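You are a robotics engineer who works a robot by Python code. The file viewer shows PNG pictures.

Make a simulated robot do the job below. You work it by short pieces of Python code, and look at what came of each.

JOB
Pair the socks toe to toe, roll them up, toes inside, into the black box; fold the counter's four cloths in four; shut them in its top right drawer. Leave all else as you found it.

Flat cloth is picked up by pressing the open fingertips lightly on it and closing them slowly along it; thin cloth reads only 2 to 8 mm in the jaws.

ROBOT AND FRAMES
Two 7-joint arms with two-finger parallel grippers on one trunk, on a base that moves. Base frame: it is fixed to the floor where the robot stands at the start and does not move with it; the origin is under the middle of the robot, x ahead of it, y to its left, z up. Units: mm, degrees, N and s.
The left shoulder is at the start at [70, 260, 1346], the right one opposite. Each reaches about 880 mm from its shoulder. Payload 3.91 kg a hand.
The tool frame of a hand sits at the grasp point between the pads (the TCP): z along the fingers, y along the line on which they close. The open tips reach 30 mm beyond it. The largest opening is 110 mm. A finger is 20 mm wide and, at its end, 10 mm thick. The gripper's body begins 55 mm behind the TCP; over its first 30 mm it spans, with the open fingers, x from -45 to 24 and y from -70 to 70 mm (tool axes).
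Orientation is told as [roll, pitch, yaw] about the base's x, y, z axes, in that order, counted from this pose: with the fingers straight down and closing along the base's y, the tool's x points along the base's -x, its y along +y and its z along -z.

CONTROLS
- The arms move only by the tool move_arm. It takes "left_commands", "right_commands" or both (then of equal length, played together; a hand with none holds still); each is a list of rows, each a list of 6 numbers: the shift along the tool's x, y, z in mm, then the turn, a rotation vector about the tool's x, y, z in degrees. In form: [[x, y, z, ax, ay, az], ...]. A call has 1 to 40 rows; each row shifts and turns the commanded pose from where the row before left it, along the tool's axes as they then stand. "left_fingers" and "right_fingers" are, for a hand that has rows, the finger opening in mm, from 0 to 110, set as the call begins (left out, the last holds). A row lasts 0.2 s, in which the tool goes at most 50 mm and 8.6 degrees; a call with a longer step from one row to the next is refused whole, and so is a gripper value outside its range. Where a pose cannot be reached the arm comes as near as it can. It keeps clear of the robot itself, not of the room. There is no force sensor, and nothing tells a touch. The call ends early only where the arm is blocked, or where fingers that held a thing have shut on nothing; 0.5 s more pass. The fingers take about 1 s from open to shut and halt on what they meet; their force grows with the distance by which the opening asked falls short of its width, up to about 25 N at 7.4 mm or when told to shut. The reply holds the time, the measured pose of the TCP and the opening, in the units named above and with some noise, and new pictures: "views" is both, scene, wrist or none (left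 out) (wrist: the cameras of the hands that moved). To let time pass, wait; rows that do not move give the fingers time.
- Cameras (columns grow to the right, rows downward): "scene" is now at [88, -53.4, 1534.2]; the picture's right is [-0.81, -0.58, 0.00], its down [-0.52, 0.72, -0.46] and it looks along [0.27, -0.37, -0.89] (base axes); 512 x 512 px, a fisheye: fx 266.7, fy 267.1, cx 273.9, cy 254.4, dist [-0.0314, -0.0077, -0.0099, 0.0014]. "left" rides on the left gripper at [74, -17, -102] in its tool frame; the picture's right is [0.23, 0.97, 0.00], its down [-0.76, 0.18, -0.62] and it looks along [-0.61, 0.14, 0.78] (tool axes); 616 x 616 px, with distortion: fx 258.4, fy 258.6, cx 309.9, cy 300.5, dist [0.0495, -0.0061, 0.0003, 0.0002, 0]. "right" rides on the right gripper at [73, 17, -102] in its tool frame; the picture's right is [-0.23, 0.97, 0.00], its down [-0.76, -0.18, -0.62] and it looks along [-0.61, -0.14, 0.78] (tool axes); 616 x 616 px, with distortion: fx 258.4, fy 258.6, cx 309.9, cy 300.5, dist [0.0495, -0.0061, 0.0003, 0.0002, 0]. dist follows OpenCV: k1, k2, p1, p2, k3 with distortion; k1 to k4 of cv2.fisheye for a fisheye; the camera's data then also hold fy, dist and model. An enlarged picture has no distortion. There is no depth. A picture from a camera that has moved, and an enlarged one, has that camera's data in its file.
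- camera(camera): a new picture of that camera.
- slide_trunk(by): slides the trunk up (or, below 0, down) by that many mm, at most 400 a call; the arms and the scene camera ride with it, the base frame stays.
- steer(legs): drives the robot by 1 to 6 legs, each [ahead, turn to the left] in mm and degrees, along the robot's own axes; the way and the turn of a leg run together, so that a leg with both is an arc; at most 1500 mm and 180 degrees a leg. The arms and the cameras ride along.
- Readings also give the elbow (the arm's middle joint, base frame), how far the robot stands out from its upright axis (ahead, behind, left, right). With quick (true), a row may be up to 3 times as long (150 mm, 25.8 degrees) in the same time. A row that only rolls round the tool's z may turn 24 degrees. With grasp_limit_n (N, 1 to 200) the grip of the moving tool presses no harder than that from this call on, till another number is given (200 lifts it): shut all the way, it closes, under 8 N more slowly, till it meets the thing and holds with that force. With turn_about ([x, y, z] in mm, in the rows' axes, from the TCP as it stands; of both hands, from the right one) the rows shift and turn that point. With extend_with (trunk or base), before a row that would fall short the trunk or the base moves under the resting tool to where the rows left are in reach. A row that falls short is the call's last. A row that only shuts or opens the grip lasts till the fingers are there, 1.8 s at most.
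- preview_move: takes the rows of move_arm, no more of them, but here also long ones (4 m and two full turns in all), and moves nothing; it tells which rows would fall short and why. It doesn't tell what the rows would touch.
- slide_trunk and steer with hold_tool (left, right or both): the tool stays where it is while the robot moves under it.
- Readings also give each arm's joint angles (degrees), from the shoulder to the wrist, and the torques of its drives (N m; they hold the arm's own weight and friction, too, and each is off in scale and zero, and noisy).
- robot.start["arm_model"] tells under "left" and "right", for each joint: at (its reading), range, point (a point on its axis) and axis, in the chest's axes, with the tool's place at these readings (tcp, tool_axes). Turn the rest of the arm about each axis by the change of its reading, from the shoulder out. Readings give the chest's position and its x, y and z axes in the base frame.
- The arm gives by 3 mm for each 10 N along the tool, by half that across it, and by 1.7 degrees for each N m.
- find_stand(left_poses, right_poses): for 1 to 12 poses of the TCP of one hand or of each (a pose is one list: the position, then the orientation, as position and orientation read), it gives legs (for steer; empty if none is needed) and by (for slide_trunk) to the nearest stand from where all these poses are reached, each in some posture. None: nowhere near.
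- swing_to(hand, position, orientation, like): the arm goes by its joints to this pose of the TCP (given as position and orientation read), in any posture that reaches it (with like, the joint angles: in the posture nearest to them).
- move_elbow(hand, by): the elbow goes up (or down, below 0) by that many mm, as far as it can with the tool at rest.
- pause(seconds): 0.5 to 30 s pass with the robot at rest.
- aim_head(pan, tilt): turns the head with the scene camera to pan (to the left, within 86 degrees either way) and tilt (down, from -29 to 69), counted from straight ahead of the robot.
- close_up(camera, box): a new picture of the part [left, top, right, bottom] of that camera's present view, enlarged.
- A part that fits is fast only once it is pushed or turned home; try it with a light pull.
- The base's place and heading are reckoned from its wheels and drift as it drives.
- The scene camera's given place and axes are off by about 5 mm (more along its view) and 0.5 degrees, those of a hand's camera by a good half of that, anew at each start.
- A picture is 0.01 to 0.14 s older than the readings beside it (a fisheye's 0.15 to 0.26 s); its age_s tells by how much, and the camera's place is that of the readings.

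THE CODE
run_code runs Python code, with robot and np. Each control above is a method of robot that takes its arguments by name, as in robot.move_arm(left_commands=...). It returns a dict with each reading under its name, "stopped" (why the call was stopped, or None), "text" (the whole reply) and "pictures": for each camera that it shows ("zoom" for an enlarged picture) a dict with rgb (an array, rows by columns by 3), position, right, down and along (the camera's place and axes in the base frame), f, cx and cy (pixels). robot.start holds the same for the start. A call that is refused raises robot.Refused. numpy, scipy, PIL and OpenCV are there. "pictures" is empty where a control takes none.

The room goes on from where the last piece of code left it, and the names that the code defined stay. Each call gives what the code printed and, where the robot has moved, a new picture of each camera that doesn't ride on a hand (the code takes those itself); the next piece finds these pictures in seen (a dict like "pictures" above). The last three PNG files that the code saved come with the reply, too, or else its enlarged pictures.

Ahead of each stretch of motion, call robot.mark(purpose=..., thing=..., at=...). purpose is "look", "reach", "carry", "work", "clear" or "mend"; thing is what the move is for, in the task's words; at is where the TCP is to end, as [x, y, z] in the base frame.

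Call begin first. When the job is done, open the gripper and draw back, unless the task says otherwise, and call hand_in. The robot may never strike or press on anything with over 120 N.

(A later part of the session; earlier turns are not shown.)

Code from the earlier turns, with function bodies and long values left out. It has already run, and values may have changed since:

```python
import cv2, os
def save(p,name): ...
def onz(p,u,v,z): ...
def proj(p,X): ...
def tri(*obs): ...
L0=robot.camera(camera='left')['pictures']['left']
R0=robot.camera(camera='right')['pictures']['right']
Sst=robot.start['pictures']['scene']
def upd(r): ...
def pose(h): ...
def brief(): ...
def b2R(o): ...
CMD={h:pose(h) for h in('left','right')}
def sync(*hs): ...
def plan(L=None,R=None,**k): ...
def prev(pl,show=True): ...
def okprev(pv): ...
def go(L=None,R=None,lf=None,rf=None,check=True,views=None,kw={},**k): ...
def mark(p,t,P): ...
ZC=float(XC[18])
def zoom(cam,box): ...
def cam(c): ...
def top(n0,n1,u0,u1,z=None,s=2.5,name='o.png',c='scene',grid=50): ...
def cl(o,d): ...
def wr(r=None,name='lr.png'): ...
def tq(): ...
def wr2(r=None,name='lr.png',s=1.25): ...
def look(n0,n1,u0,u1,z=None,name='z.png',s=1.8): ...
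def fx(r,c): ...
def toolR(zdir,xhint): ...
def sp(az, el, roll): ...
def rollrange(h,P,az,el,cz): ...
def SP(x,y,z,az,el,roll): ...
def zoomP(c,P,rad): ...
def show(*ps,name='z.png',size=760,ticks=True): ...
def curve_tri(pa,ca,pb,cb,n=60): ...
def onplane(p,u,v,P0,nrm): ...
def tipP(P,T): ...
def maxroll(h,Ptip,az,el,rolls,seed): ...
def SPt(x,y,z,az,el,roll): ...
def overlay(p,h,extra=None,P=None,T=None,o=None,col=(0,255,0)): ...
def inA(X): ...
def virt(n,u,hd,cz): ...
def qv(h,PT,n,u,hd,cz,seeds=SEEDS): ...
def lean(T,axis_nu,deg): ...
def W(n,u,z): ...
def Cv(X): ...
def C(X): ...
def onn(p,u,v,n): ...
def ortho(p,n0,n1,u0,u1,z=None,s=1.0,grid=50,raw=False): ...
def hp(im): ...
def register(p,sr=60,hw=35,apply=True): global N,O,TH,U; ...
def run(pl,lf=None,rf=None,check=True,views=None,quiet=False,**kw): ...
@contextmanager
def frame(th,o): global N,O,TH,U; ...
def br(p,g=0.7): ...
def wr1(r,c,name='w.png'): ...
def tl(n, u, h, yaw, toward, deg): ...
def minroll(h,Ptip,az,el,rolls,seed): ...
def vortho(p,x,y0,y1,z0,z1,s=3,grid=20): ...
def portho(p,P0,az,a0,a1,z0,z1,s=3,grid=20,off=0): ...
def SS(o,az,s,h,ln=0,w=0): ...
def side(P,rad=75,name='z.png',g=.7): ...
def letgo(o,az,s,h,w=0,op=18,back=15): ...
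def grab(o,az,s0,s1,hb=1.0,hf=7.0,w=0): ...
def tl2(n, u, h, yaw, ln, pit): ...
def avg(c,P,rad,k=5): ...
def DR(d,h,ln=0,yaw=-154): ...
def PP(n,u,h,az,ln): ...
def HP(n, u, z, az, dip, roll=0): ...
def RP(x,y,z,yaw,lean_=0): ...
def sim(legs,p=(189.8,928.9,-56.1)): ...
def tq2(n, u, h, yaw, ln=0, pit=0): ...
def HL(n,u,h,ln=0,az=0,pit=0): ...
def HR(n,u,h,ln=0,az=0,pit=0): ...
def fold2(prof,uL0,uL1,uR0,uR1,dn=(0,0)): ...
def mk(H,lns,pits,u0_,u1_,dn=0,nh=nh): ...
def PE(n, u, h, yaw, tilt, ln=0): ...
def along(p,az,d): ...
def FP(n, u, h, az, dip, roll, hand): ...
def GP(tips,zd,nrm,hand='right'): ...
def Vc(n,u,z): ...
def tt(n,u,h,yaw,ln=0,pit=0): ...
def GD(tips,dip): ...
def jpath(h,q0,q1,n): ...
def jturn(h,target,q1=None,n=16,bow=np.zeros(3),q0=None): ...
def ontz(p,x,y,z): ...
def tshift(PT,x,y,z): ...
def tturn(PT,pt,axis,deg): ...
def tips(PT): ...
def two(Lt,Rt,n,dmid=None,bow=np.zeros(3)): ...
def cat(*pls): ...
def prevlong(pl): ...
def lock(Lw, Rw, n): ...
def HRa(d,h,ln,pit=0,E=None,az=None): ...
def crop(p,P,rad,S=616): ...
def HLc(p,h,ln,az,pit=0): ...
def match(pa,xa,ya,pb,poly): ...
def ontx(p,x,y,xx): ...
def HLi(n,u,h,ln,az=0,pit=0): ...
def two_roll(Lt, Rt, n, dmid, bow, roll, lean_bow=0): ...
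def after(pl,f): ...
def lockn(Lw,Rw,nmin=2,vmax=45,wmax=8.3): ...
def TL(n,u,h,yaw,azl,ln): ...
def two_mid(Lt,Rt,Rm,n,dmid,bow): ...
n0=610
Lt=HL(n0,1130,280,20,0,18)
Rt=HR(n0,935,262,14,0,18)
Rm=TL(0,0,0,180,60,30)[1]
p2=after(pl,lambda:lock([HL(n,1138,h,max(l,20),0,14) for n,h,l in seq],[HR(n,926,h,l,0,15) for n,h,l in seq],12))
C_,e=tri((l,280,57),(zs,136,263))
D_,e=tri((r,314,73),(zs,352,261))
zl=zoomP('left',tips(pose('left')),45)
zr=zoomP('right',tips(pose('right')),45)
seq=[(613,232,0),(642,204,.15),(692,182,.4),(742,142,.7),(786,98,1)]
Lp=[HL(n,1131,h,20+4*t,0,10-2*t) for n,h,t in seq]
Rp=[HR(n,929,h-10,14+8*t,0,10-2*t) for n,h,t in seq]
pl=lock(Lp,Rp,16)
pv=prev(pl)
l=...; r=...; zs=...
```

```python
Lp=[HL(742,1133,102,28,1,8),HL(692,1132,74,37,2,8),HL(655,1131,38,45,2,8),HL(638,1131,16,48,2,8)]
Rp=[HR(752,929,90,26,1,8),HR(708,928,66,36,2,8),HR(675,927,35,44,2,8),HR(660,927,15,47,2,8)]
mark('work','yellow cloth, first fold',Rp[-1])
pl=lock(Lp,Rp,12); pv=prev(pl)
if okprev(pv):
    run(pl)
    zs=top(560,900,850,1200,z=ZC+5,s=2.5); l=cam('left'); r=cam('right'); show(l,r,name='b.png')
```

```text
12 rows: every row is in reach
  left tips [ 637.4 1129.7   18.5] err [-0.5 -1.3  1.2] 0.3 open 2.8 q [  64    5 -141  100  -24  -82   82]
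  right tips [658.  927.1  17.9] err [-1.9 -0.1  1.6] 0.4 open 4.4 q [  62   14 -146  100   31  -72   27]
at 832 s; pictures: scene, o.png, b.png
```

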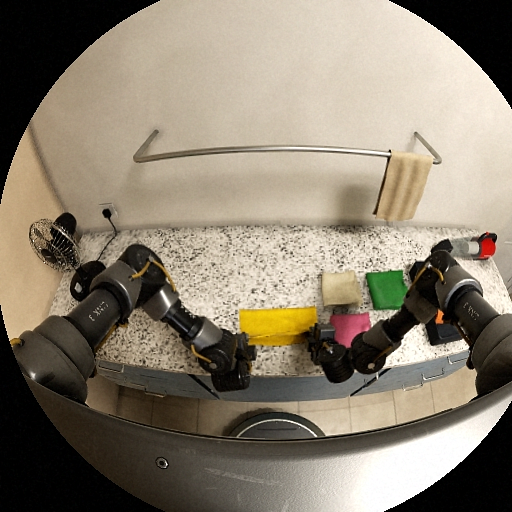

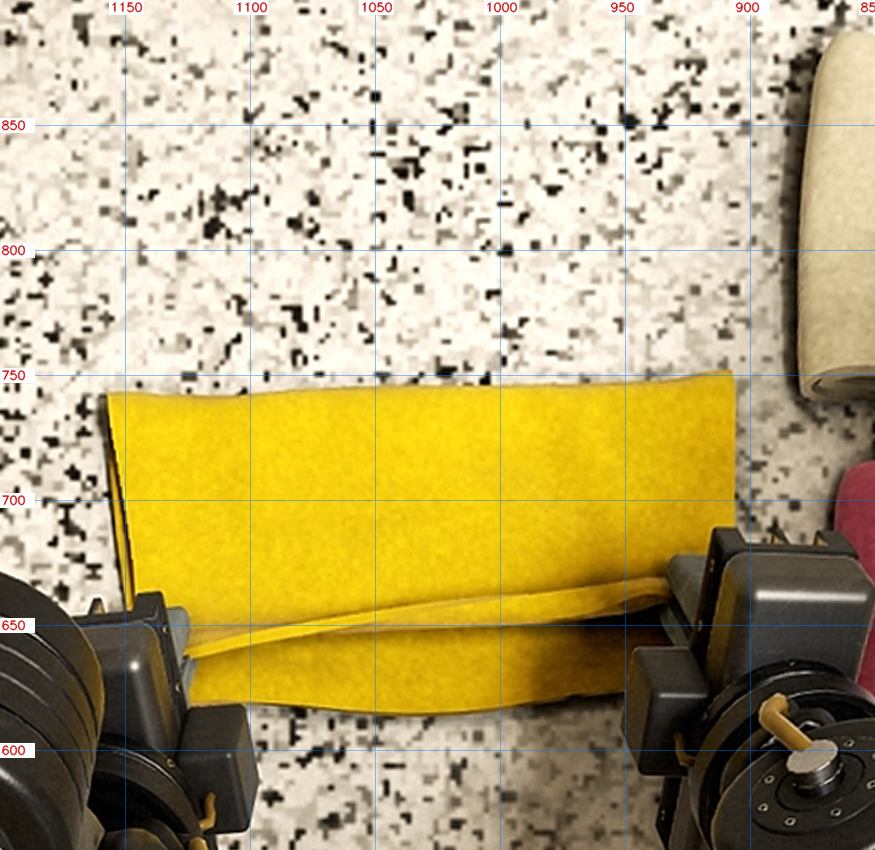

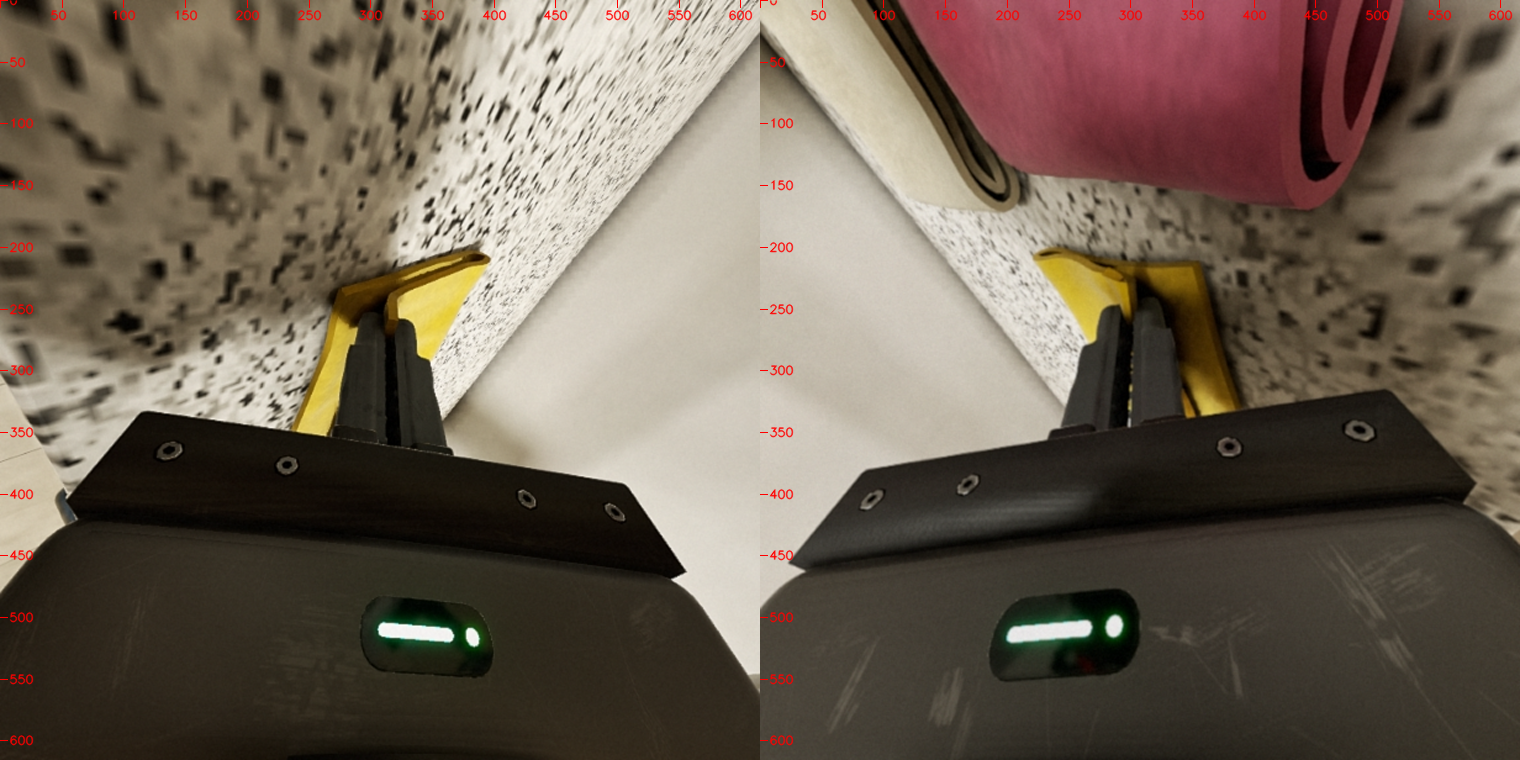

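```python
mark('clear','yellow cloth',HR(650,950,110,16,60,0))
go(L=HL(636,1131,19,48,2,8),R=HR(656,927,22,47,2,8),nrows=2,lf=16,rf=24)
Lb=tshift(CMD['left'],0,0,-28); Rb=tshift(CMD['right'],0,0,-30)
Lend=HL(660,1330,190,28,0,12)
pl=lockn([Lb,HL(620,1170,75,40,0,10),Lend],[Rb,HR(632,925,75,38,8,8),HR(660,960,110,14,60,-3)],nmin=10); pv=prev(pl)
if okprev(pv): run(pl)
zs=top(560,800,850,1200,z=ZC+6,s=2.5)
```

```text
left tips [ 636.2 1131.8   21.2] err [0.3 0.8 0.9] 0.3 open 16.0 q [  64    6 -140  101  -24  -83   82]
  right tips [655.5 927.3  25.6] err [-0.5  0.2  2.2] 0.3 open 24.4 q [  62   14 -147  101   36  -73   24]
12 rows: every row is in reach
  left tips [ 658.8 1331.   193.2] err [-1.2  0.8  1.2] 0.4 open 16.0 q [  89   58 -122  129  -36  -40   56]
  right tips [658.8 959.8 113. ] err [-1.2 -0.4  2.5] 0.5 open 24.4 q [ 69  21 -97 103 -66 -30  14]
at 836 s; pictures: scene, o.png
```

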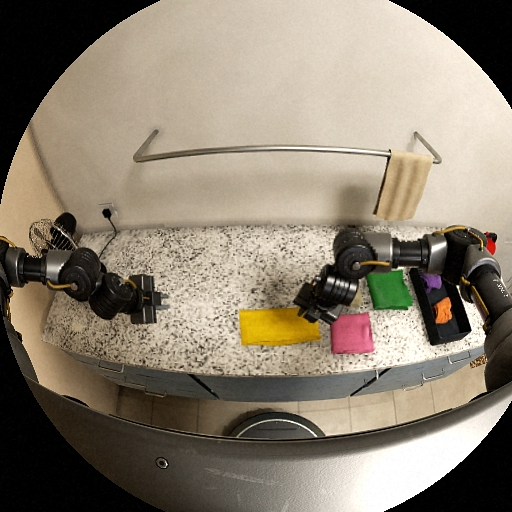

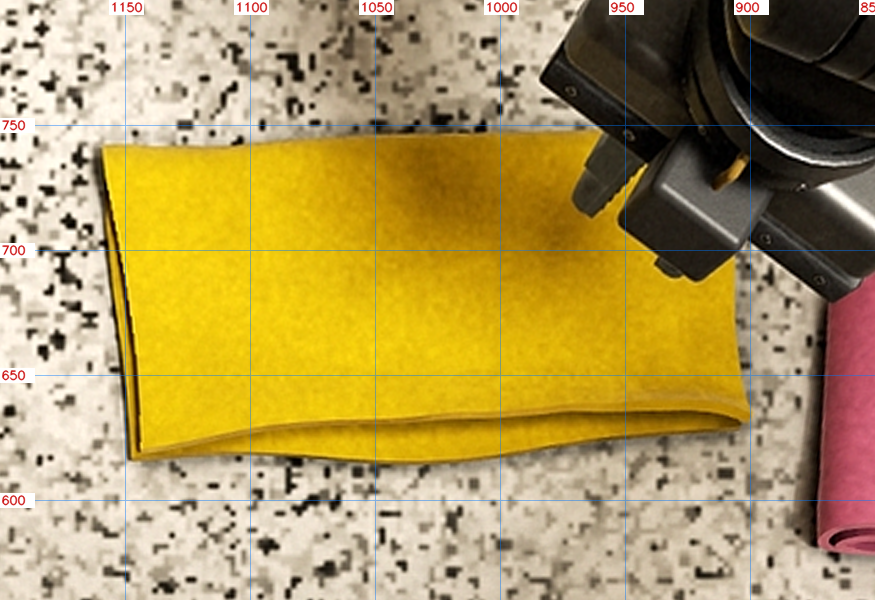

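```python
E=(680,1153); AZ=92
for pit in (-4,-8,-12,-16):
    ap=[HRa(90,70,3,pit),HRa(22,26,-3,pit),HRa(18,0.5,-3,pit)]
    fo=[HRa(37,0.5,-3,pit),HRa(55,30,0,pit),HRa(88,58,8,pit),HRa(126,78,16,pit*.7),HRa(160,62,28,pit*.4),HRa(205,22,44,0)]
    pl=plan(R=ap); p2=after(pl,lambda:plan(R=fo,nrows=14)); print(pit); prev(cat(pl,p2))
```

```text
-4
23 rows: right hand would fall short: row 8, 9 (row 8: the arm would meet the robot's body; short by 5.0 mm and 0.0 degrees; another posture of the arm reaches the last pose; with extend_with the robot looks for a place from which the rows are in reach)
-8
23 rows: right hand would fall short: row 9 (row 9: the arm would meet the robot's body; short by 17.0 mm and 0.0 degrees; another posture of the arm reaches the last pose; with extend_with the robot looks for a place from which the rows are in reach)
-12
23 rows: every row is in reach
-16
23 rows: every row is in reach
at 836 s; pictures: scene
```

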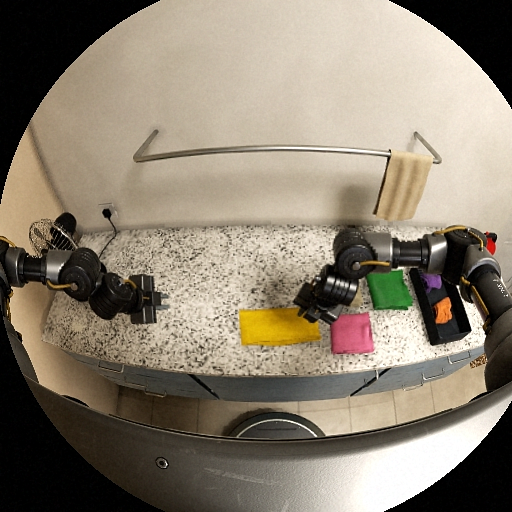

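```python
E=(684,1153); pit=-12
mark('reach','yellow cloth, left end',HRa(18,0,-3,pit))
go(R=[HRa(90,70,3,pit),HRa(22,26,-3,pit),HRa(18,0,-3,pit)],rf=50,v=30)
zr=avg('right',tips(pose('right')),70,2); zs=avg('scene',tips(pose('right')),80,3); show(zs,zr,name='a.png')
```

```text
right tips [ 683.5 1135.     6. ] err [-1.2 -0.1  3.9] 0.3 open 50.4 q [  57  -20 -101   41  -62  -32  -34]
at 839 s; pictures: scene, a.png
```

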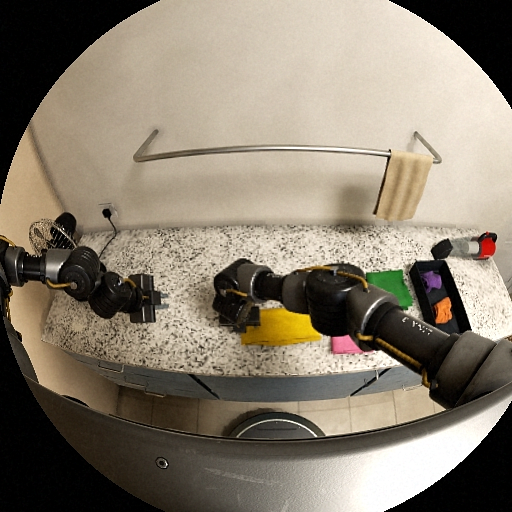

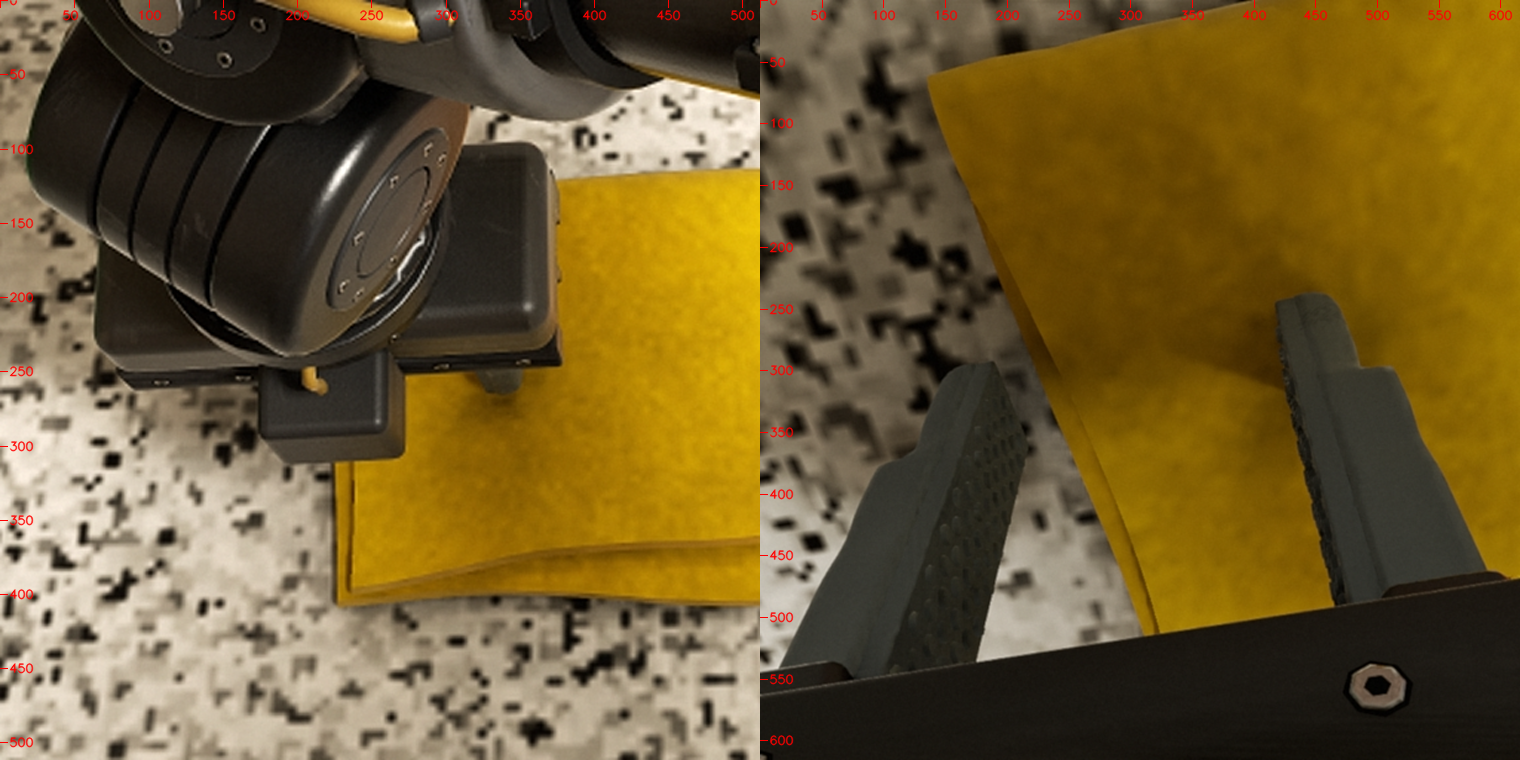

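```python
go(R=HRa(18.5,-0.9,-4.8,pit),nrows=1)
go(R=HRa(37,-0.6,-4.8,pit),rf=0,nrows=5,kw=dict(grasp_limit_n=20))
zr=avg('right',tips(pose('right')),70,2); zs=avg('scene',tips(pose('right')),80,3); show(zs,zr,name='a.png')
```

```text
right tips [ 683.5 1135.2    5.9] err [-1.2 -0.4  4.7] 2.1 open 50.4 q [  57  -20 -101   41  -62  -32  -34]
  right tips [ 684.  1116.9    6.4] err [-1.2 -0.1  4.9] 1.9 open 9.2 q [  58  -17 -100   46  -63  -33  -33]
at 841 s; pictures: scene, a.png
```

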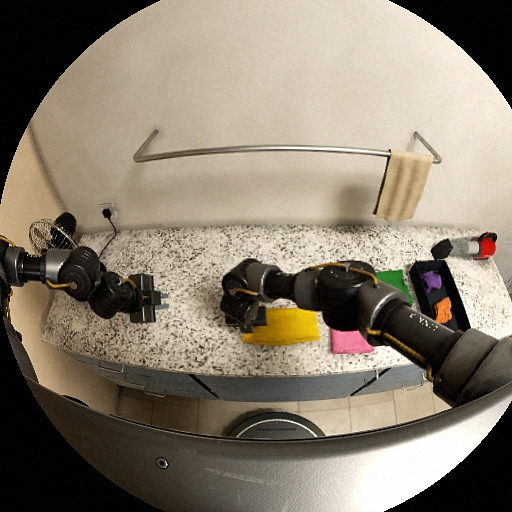

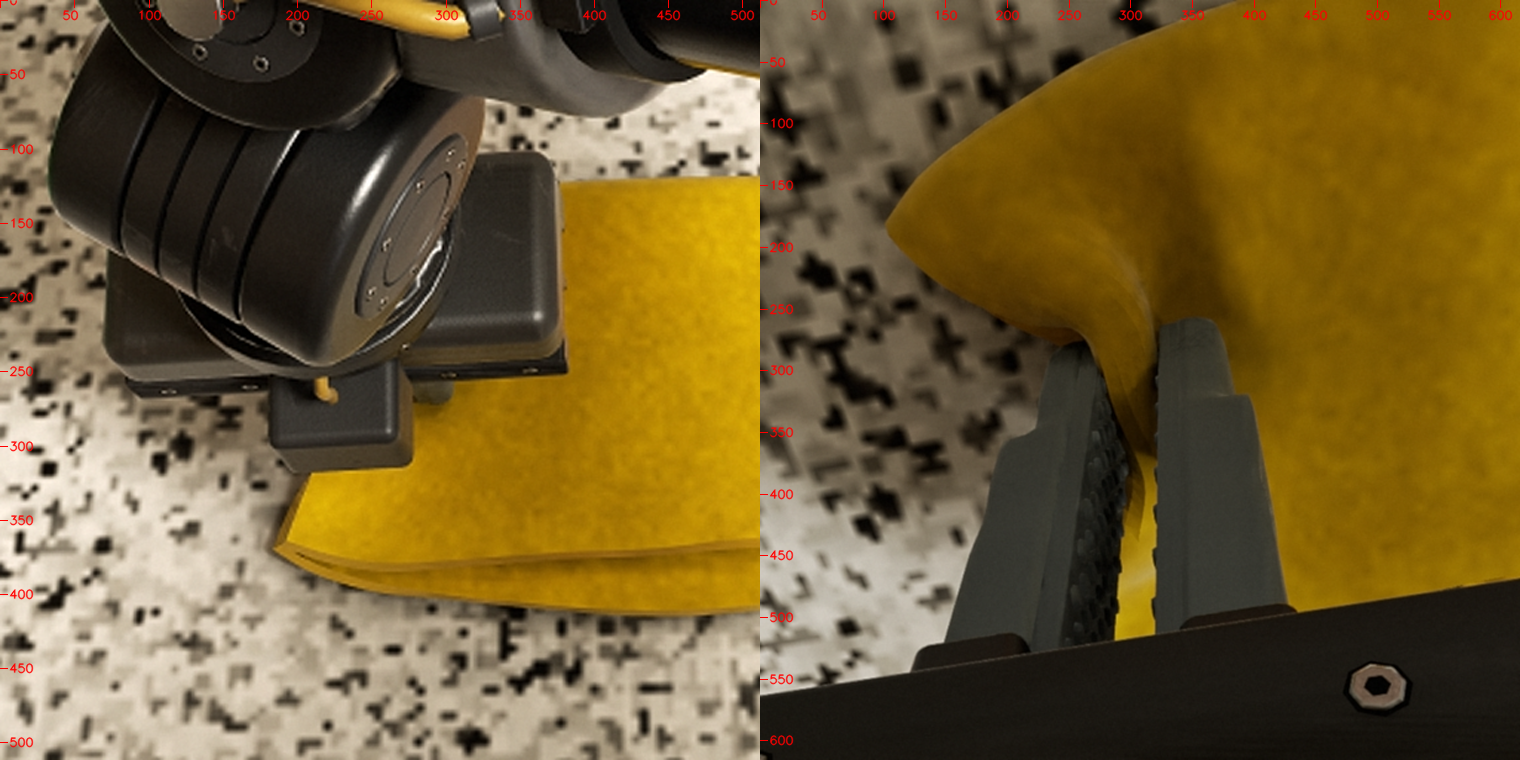

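```python
P,T=pose('right'); CMD['right']=(P-np.array([0,0,4.]),T)
mark('work','yellow cloth, second fold',HRa(216,21,44,-4))
go(R=[HRa(55,28,0,pit),HRa(88,57,8,pit),HRa(126,77,16,-10),HRa(162,62,28,-8),HRa(193,39,38,-6),HRa(209,25,43,-6)],v=22)
zs=avg('scene',W(685,970,ZC+20),130,3); zr=cam('right'); show(zs,zr,name='a.png')
```

```text
right tips [692.2 942.9  28.2] err [ 0.9 -1.3  2.1] 0.4 open 6.0 q [ 49  32 -87  76 -35   7 -64]
at 844 s; pictures: scene, a.png
```

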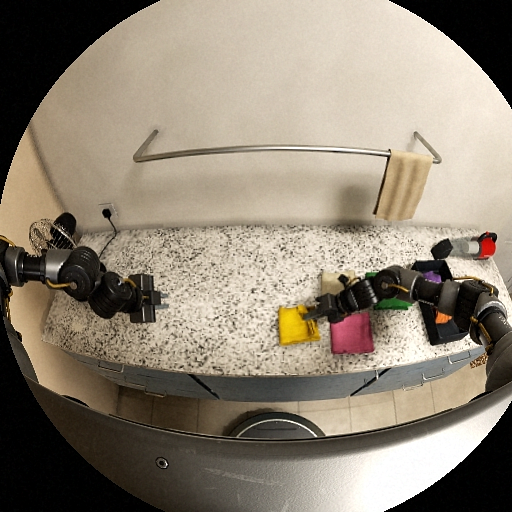

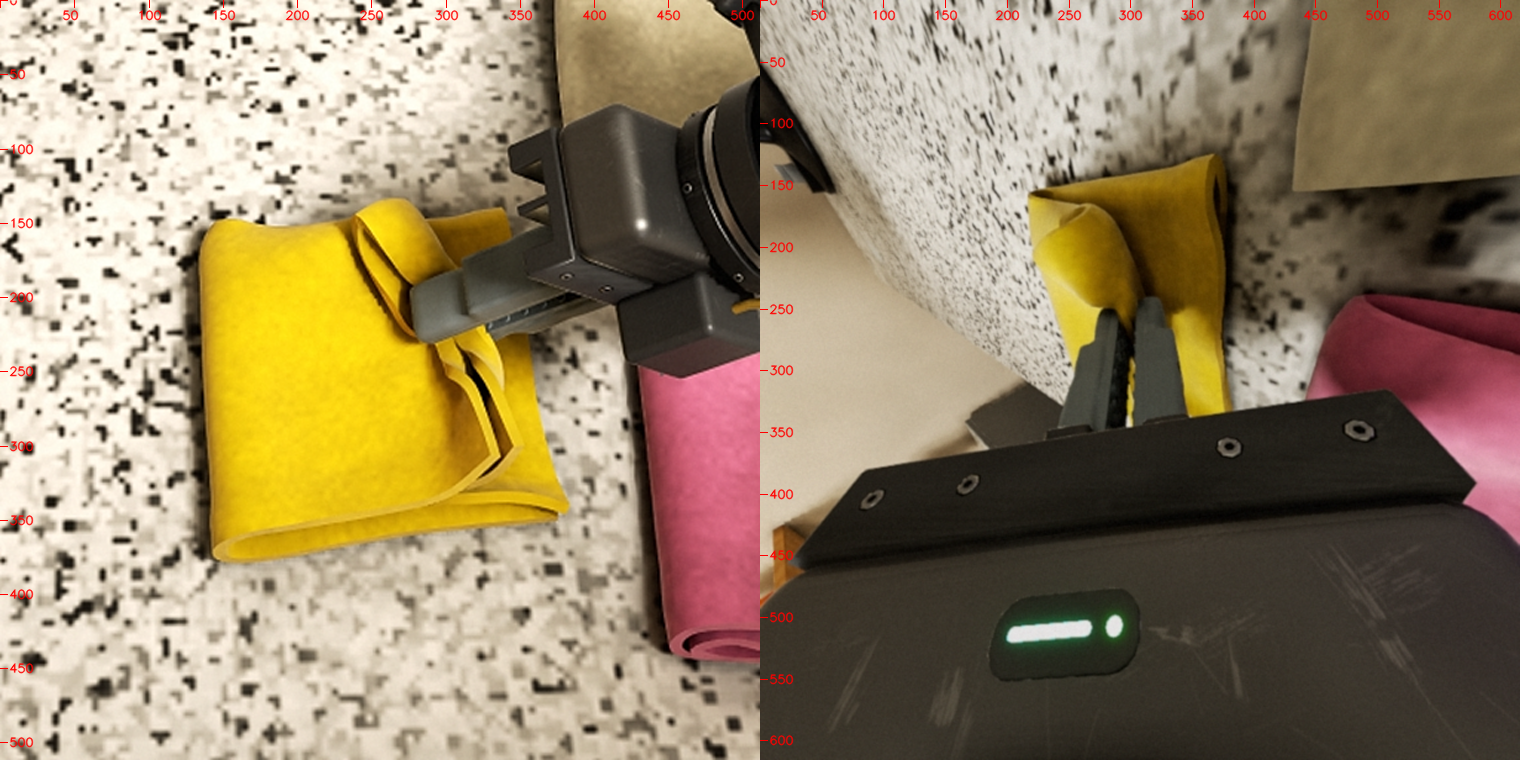

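```python
E=(679,1153)
go(R=HRa(216,21,43,-6),nrows=2)
mark('clear','yellow cloth',HRa(270,115,28,-4))
go(R=HRa(217,25,43,-6),rf=26,nrows=2)
go(R=[tshift(CMD['right'],0,0,-45),HRa(275,120,28,-4)],v=22)
zs=avg('scene',W(685,970,ZC+20),130,3); zd_=avg('scene',W(500,290,700),260,4); show(zs,zd_,name='a.png'); brief()
```

```text
right tips [687.2 936.6  23.7] err [ 0.6 -0.5  1.6] 0.3 open 6.0 q [ 49  33 -87  77 -34   7 -64]
  right tips [686.9 935.4  28.3] err [ 0.3 -0.8  2.2] 0.3 open 26.0 q [ 49  33 -86  78 -35   7 -64]
  right tips [688.8 877.3 123. ] err [ 0.1 -1.   2.2] 0.4 open 26.0 q [ 63  41 -87  97 -53  -6 -46]
t 847.3 stop None base [ 194.2 1039.7] -0.1 chest z 1419.5 out [590.0, 280.0, 640.0, 550.0]
left nuz [ 645.1 1336.1 1059.8] rpy [ 27.8 -11.7 -89.6] open 16.0 q [  88.7   57.7 -122.6  129.3  -36.2  -40.5   56.2] elb [ 493.3 1605.2 1398. ]
right nuz [687.3 863.1 990.1] rpy [ -28.2    4.3 -178.1] open 26.0 q [ 63.1  40.6 -87.2  97.1 -52.9  -5.7 -45.8] elb [ 535.7  556.7 1282. ]
at 847 s; pictures: scene, a.png
```

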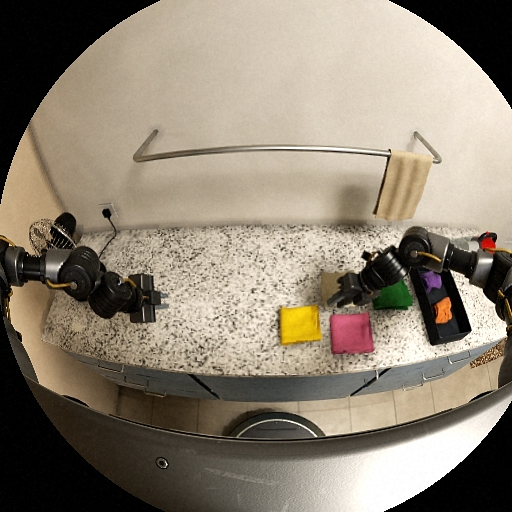

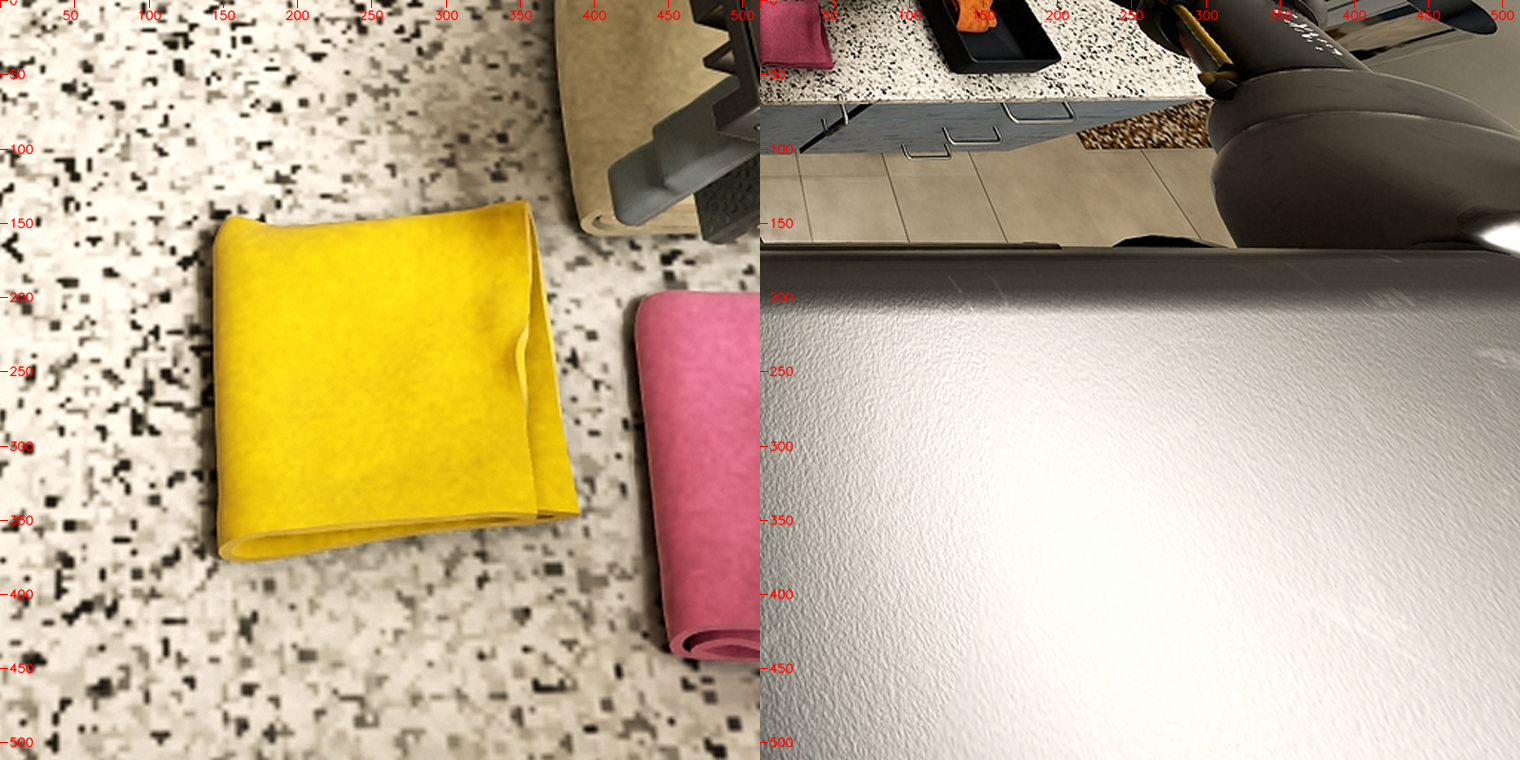

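```python
zg=avg('scene',W(790,630,ZC+10),130,4); zh=zoom('scene',[410,320,510,420]); show(zg,zh,name='a.png')
Pg=W(790,630,ZC+10); cand=[]
for k,v in list(globals().items()):
    if isinstance(v,dict) and 'rgb' in v and 'position' in v:
        try:
            if (Pg-v['position'])@np.array(v['along'])<=0: continue
            q=proj(v,Pg); S=v['rgb'].shape[0]
            if 0<q[0]<S and 0<q[1]<S:
                res=v['f']/np.linalg.norm(Pg-v['position']); px=v['rgb'][int(q[1]),int(q[0])]
                if px[1]>px[0]+20: cand.append((round(res,2),k,px.tolist(),C(v['position']).round().tolist()))
        except Exception as e: pass
print(sorted(cand,reverse=True))
```

```text
code327:10: RuntimeWarning: overflow encountered in scalar add
  if px[1]>px[0]+20: cand.append((round(res,2),k,px.tolist(),C(v['position']).round().tolist()))
[(np.float64(1.53), 'zg', [33, 90, 28], [337.0, 1049.0, 1618.0]), (np.float64(0.59), 'z2', [254, 241, 224], [91.0, 106.0, 1572.0]), (np.float64(0.49), 'Z', [255, 255, 248], [301.0, 856.0, 1621.0]), (np.float64(0.27), 's', [50, 128, 51], [337.0, 1049.0, 1621.0]), (np.float64(0.24), 'S0', [243, 232, 216], [91.0, 106.0, 1572.0]), (np.float64(0.22), 'S2', [255, 255, 246], [28.0, 140.0, 1652.0]), (np.float64(0.22), 'S1', [255, 253, 241], [27.0, 140.0, 1652.0])]
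at 847 s; pictures: a.png
```

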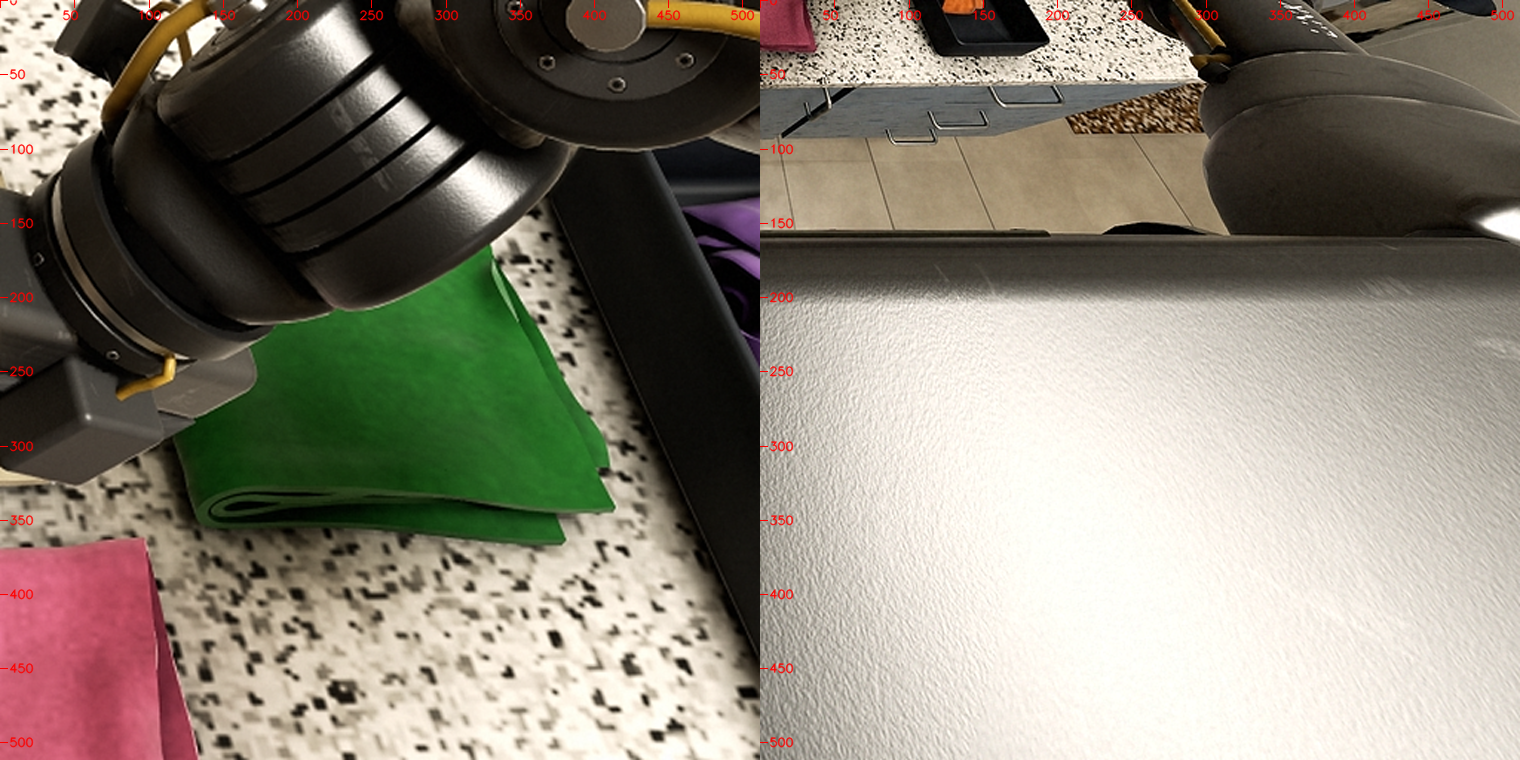

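```python
zh=avg('scene',W(510,290,718),75,6); zh=dict(zh); show(zh,name='a.png',size=900)
Ph=W(505,290,718); cand=[]
for k,v in list(globals().items()):
    if isinstance(v,dict) and 'rgb' in v and 'position' in v:
        try:
            if (Ph-v['position'])@np.array(v['along'])<=0: continue
            q=proj(v,Ph); S=v['rgb'].shape[0]
            if 0<q[0]<S and 0<q[1]<S: cand.append((round(v['f']/np.linalg.norm(Ph-v['position']),2),k,C(v['position']).round().tolist()))
        except Exception as e: pass
print(sorted(cand,reverse=True))
```

```text
[(np.float64(1.37), 'zh', [337.0, 1049.0, 1618.0]), (np.float64(0.67), 'L0', [251.0, 188.0, 987.0]), (np.float64(0.59), 'R0', [319.0, -60.0, 900.0]), (np.float64(0.5), 'zy', [337.0, 1049.0, 1619.0]), (np.float64(0.42), 'Z', [301.0, 856.0, 1621.0]), (np.float64(0.3), 'pl_', [734.0, 1058.0, 1050.0]), (np.float64(0.28), 'Sst', [94.0, 31.0, 1534.0]), (np.float64(0.28), 'S0', [91.0, 106.0, 1572.0]), (np.float64(0.27), 'l', [525.0, 1214.0, 921.0]), (np.float64(0.25), 'S2', [28.0, 140.0, 1652.0]), (np.float64(0.25), 'S1', [27.0, 140.0, 1652.0]), (np.float64(0.24), 'z3', [91.0, 106.0, 1572.0]), (np.float64(0.24), 'p_', [310.0, 960.0, 1563.0]), (np.float64(0.24), 'S4', [310.0, 960.0, 1563.0]), (np.float64(0.23), 'zd_', [337.0, 1049.0, 1618.0]), (np.float64(0.23), 'S3', [311.0, 960.0, 1623.0]), (np.float64(0.23), 'Ll', [560.0, 1271.0, 1244.0]), (np.float64(0.22), 's', [337.0, 1049.0, 1621.0])]
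at 847 s; pictures: a.png
```

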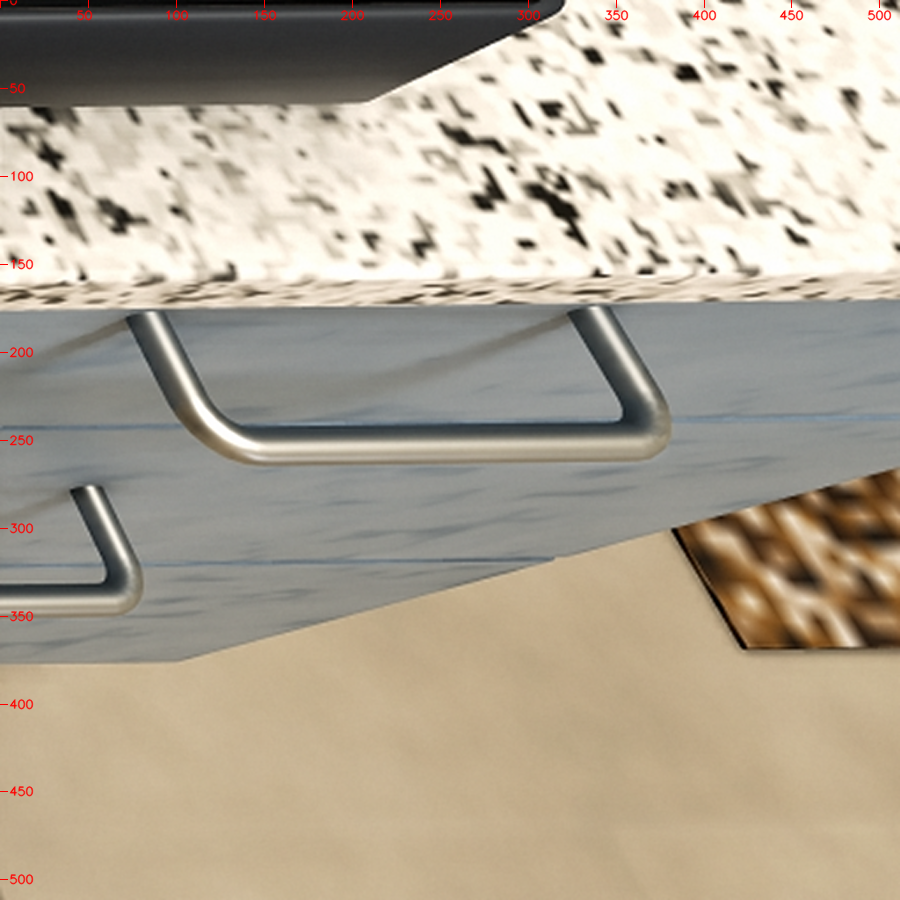

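```python
def cropm(p,P,rad,S=560):
    q=proj(p,P); hw=rad*p['f']/np.linalg.norm(P-p['position']); x0,y0=q[0]-hw,q[1]-hw; s=S/(2*hw)
    im=cv2.warpAffine(p['rgb'],np.array([[s,0,-x0*s],[0,s,-y0*s]]),(S,S),flags=cv2.INTER_CUBIC)
    step=10 if hw<45 else 20 if hw<100 else 50
    for k in range(int(np.ceil(x0/step))*step,int(x0+2*hw),step): X=int((k-x0)*s); cv2.line(im,(X,0),(X,8),(255,0,0),1); cv2.putText(im,str(k),(X-12,20),0,.4,(255,0,0),1,cv2.LINE_AA)
    for k in range(int(np.ceil(y0/step))*step,int(y0+2*hw),step): Y=int((k-y0)*s); cv2.line(im,(0,Y),(8,Y),(255,0,0),1); cv2.putText(im,str(k),(10,Y+4),0,.4,(255,0,0),1,cv2.LINE_AA)
    return im
save(np.hstack([cropm(L0,Ph,150),cropm(R0,Ph,150),cropm(Sst,Ph,150)]),'a.png')
for n_ in (530,535,540): print(n_,onn(zh,83,177,n_),onn(zh,333,175,n_))
for z_ in (700,720,740): print(z_,C(onz(zh,250,252,z_)),C(onz(zh,83,177,z_)),C(onz(zh,333,175,z_)))
print(C(onz(zh,250,158,ZC)))
```

```text
530 [530.  387.2 766.5] [530.  262.9 762.6]
535 [535.  370.1 744.4] [535.  242.6 740.5]
540 [540.  352.9 722.3] [540.  222.2 718.3]
700 [509.1 270.5 700. ] [545.1 335.5 700. ] [544.1 205.3 700. ]
720 [505.3 287.5 720. ] [540.5 351.1 720. ] [539.6 223.7 720. ]
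740 [501.6 304.4 740. ] [536.  366.6 740. ] [535.1 242.1 740. ]
[519.8 366.8 840.7]
at 847 s; pictures: a.png
```

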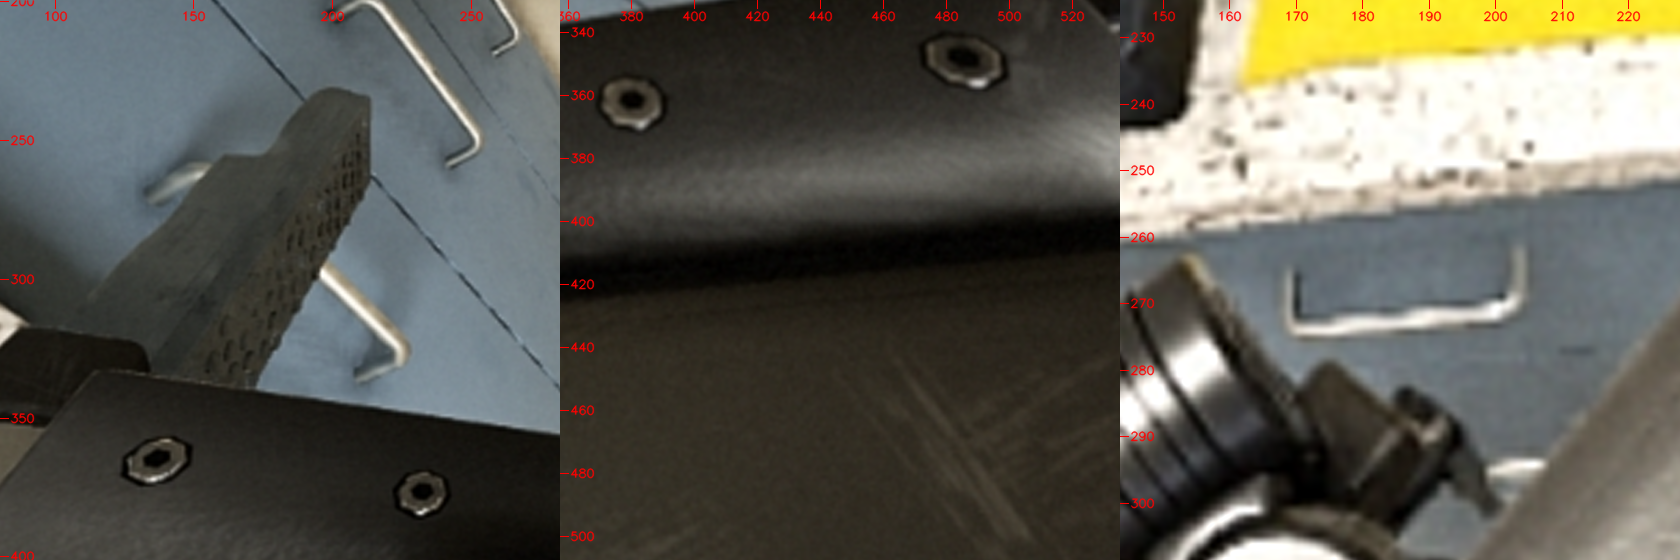

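```python
for a,b in [((169.3,264.5),(83,177)),((203.7,261),(333,175)),((169.5,274.5),(122,253)),((204,271),(376,250))]:
    X,e=tri((Sst,*a),(zh,*b)); print(C(X),e)
ims=[]
for u_ in (50,400,750,1100,1450):
    zz=avg('scene',W(515,u_,ZC),90,3); ims.append(ortho(zz,470,570,u_-60,u_+60,ZC,2.7,20))
save(np.hstack(ims),'a.png')
```

```text
[531.6 353.4 716.4] [9.9, 9.9]
[531.5 223.  712.7] [10.0, 10.0]
[495.4 351.7 713.5] [11.9, 11.9]
[495.7 222.7 710.5] [11.8, 11.8]
at 847 s; pictures: a.png
```

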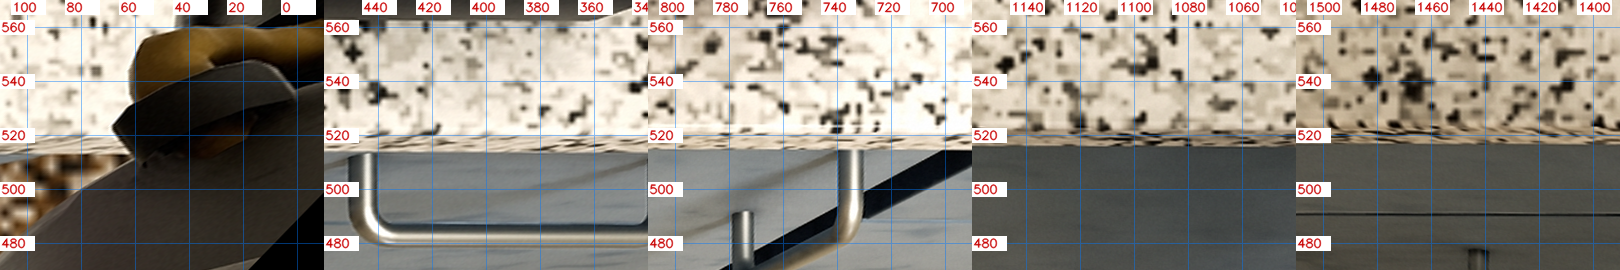

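```python
def HD(n,u,z,ln=55,pit=0,depth=15):
    # bar at (n,u,z), 'depth' behind the fingertips
    T=HR(n,u,0,ln,0,pit)[1]; return tipP(W(n,u,z)+depth*T[:,2],T)
for cz in (1300,1260,1230):
  for ln,pit in [(55,0),(55,-15),(55,-25)]:
    ps=[HD(n_,290,718,ln,pit) for n_ in (505,400,300,200,100)]
    Q,mg=qv('right',ps,194,1040,0,cz); print(cz,ln,pit,mg.round(),Q[0].round(),Q[-1].round())
```

```text
1300 55 0 [28. 27. 19. -1. -1.] [-10.  52. -10.  30. -14.  44. -49.] [-48.  41.   9.  20.   0.  75. -49.]
1300 55 -15 [43. 34. 28. -1. -1.] [-19.  51.  -9.  45.   3.  29. -50.] [-39.  39.  11.   6.  -1.  78. -64.]
1300 55 -25 [44. 38. 27. 17. -1.] [-22.  48.  -4.  49.   6.  23. -61.] [-39.  37.  16.   6.  -1.  77. -74.]
1260 55 0 [40. 35. 26. 17. -1.] [-19.  50.  19.  42. -37.  30. -65.] [-49.  43.  10.  17.  -0.  80. -48.]
1260 55 -15 [41. 32. 24. 21. -1.] [-25.  44.  27.  55. -28.  19. -76.] [-48.  39.  16.  18.   0.  76. -62.]
1260 55 -25 [43. 31. 21. 20. -1.] [-23.  62. -37.  58.  34.  10. -31.] [-47.  37.  20.  17.   0.  75. -72.]
1230 55 0 [40. 31. 23. 18. -1.] [-13.  70. -61.  50.  44.  23.   8.] [-42.  44.   5.   2.  -1.  91. -47.]
1230 55 -15 [40. 31. 22. 19. -1.] [-26.  40.  40.  61. -39.  11. -81.] [-46.  41.  14.  10.   0.  83. -60.]
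1230 55 -25 [37. 31. 23. 17. 15.] [-29.  68. -35.  65.  36.   5. -29.] [-48.  36.  15.  17.  23.  76. -50.]
at 847 s; pictures: none, as the robot has not moved
```

```python
gH=HD(505,300,718,55,-15); prH=tshift(gH,0,0,-70); up=(prH[0]+np.array([0,0,190.]),prH[1])
print(C(tips(up)),C(tips(prH)))
mid=TL(560,560,125,135,30,35)
pl=plan(R=[mid,up],w=7.4); pv=prev(pl)
for P,T in pl['right'][::2]: print((C(P+30*T[:,2])-[0,0,ZC]).round(),(C(P+T@[85,17,-102])-[0,0,ZC]).round())
if okprev(pv):
    mark('reach','top right drawer, handle',gH); run(pl,rf=34); brief()
```

```text
[459.9 308.2 938.5] [459.9 308.2 748.5]
19 rows: every row is in reach
[680. 856. 121.] [754. 777. 235.]
[661. 809. 122.] [722. 720. 236.]
[638. 754. 122.] [683. 655. 237.]
[612. 688. 123.] [636. 582. 237.]
[583. 616. 124.] [583. 505. 237.]
[553. 541. 123.] [526. 431. 233.]
[525. 470. 115.] [467. 368. 220.]
[501. 408. 108.] [417. 317. 206.]
[479. 355. 103.] [376. 276. 192.]
[460. 308.  98.] [342. 242. 179.]
  right tips [460.4 306.4  97.1] err [ 0.5 -1.8 -0.7] 0.2 open 34.0 q [   8   79 -111   69   67   -7   -1]
t 851.7 stop None base [ 194.2 1039.7] -0.1 chest z 1420.3 out [480.0, 280.0, 640.0, 810.0]
left nuz [ 644.9 1335.7 1059.9] rpy [ 27.8 -11.7 -89.6] open 16.0 q [  88.6   57.7 -122.6  129.2  -36.1  -40.6   56. ] elb [ 493.3 1605.2 1398. ]
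right nuz [435.8 310.8 954.4] rpy [-55.1  14.9  90.1] open 34.0 q [   7.5   79.4 -110.6   69.1   66.9   -7.3   -1. ] elb [ 261.5  414.1 1322. ]
at 852 s; pictures: scene
```

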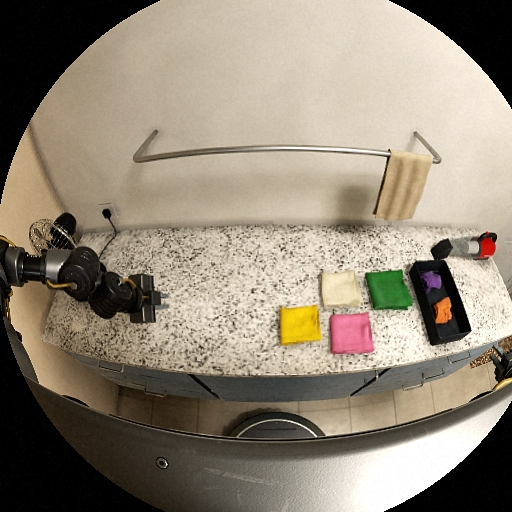

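```python
r_hi=avg('right',W(505,290,718),110,2)
upd(robot.slide_trunk(by=-190,hold_tool='left')); sync(); upd(robot.aim_head(pan=-48,tilt=52)); brief()
r_lo=avg('right',W(505,290,718),90,3); zs=avg('scene',W(505,290,718),110,4); show(r_hi,r_lo,name='a.png'); show(zs,name='b.png')
```

```text
t 856.7 stop None base [ 194.2 1039.7] -0.1 chest z 1230.1 out [480.0, 280.0, 640.0, 810.0]
left nuz [ 645.4 1335.6 1059.6] rpy [ 27.9 -11.8 -89.8] open 16.0 q [ 123.4   57.6 -117.9  141.8  -62.4  -14.9   84.3] elb [ 465.8 1605.  1342. ]
right nuz [435.8 311.5 764.2] rpy [-55.1  15.   90.1] open 34.0 q [   8.    79.5 -111.1   69.4   66.9   -7.5   -1.2] elb [ 262.2  414.8 1132. ]
at 857 s; pictures: scene, a.png, b.png
```

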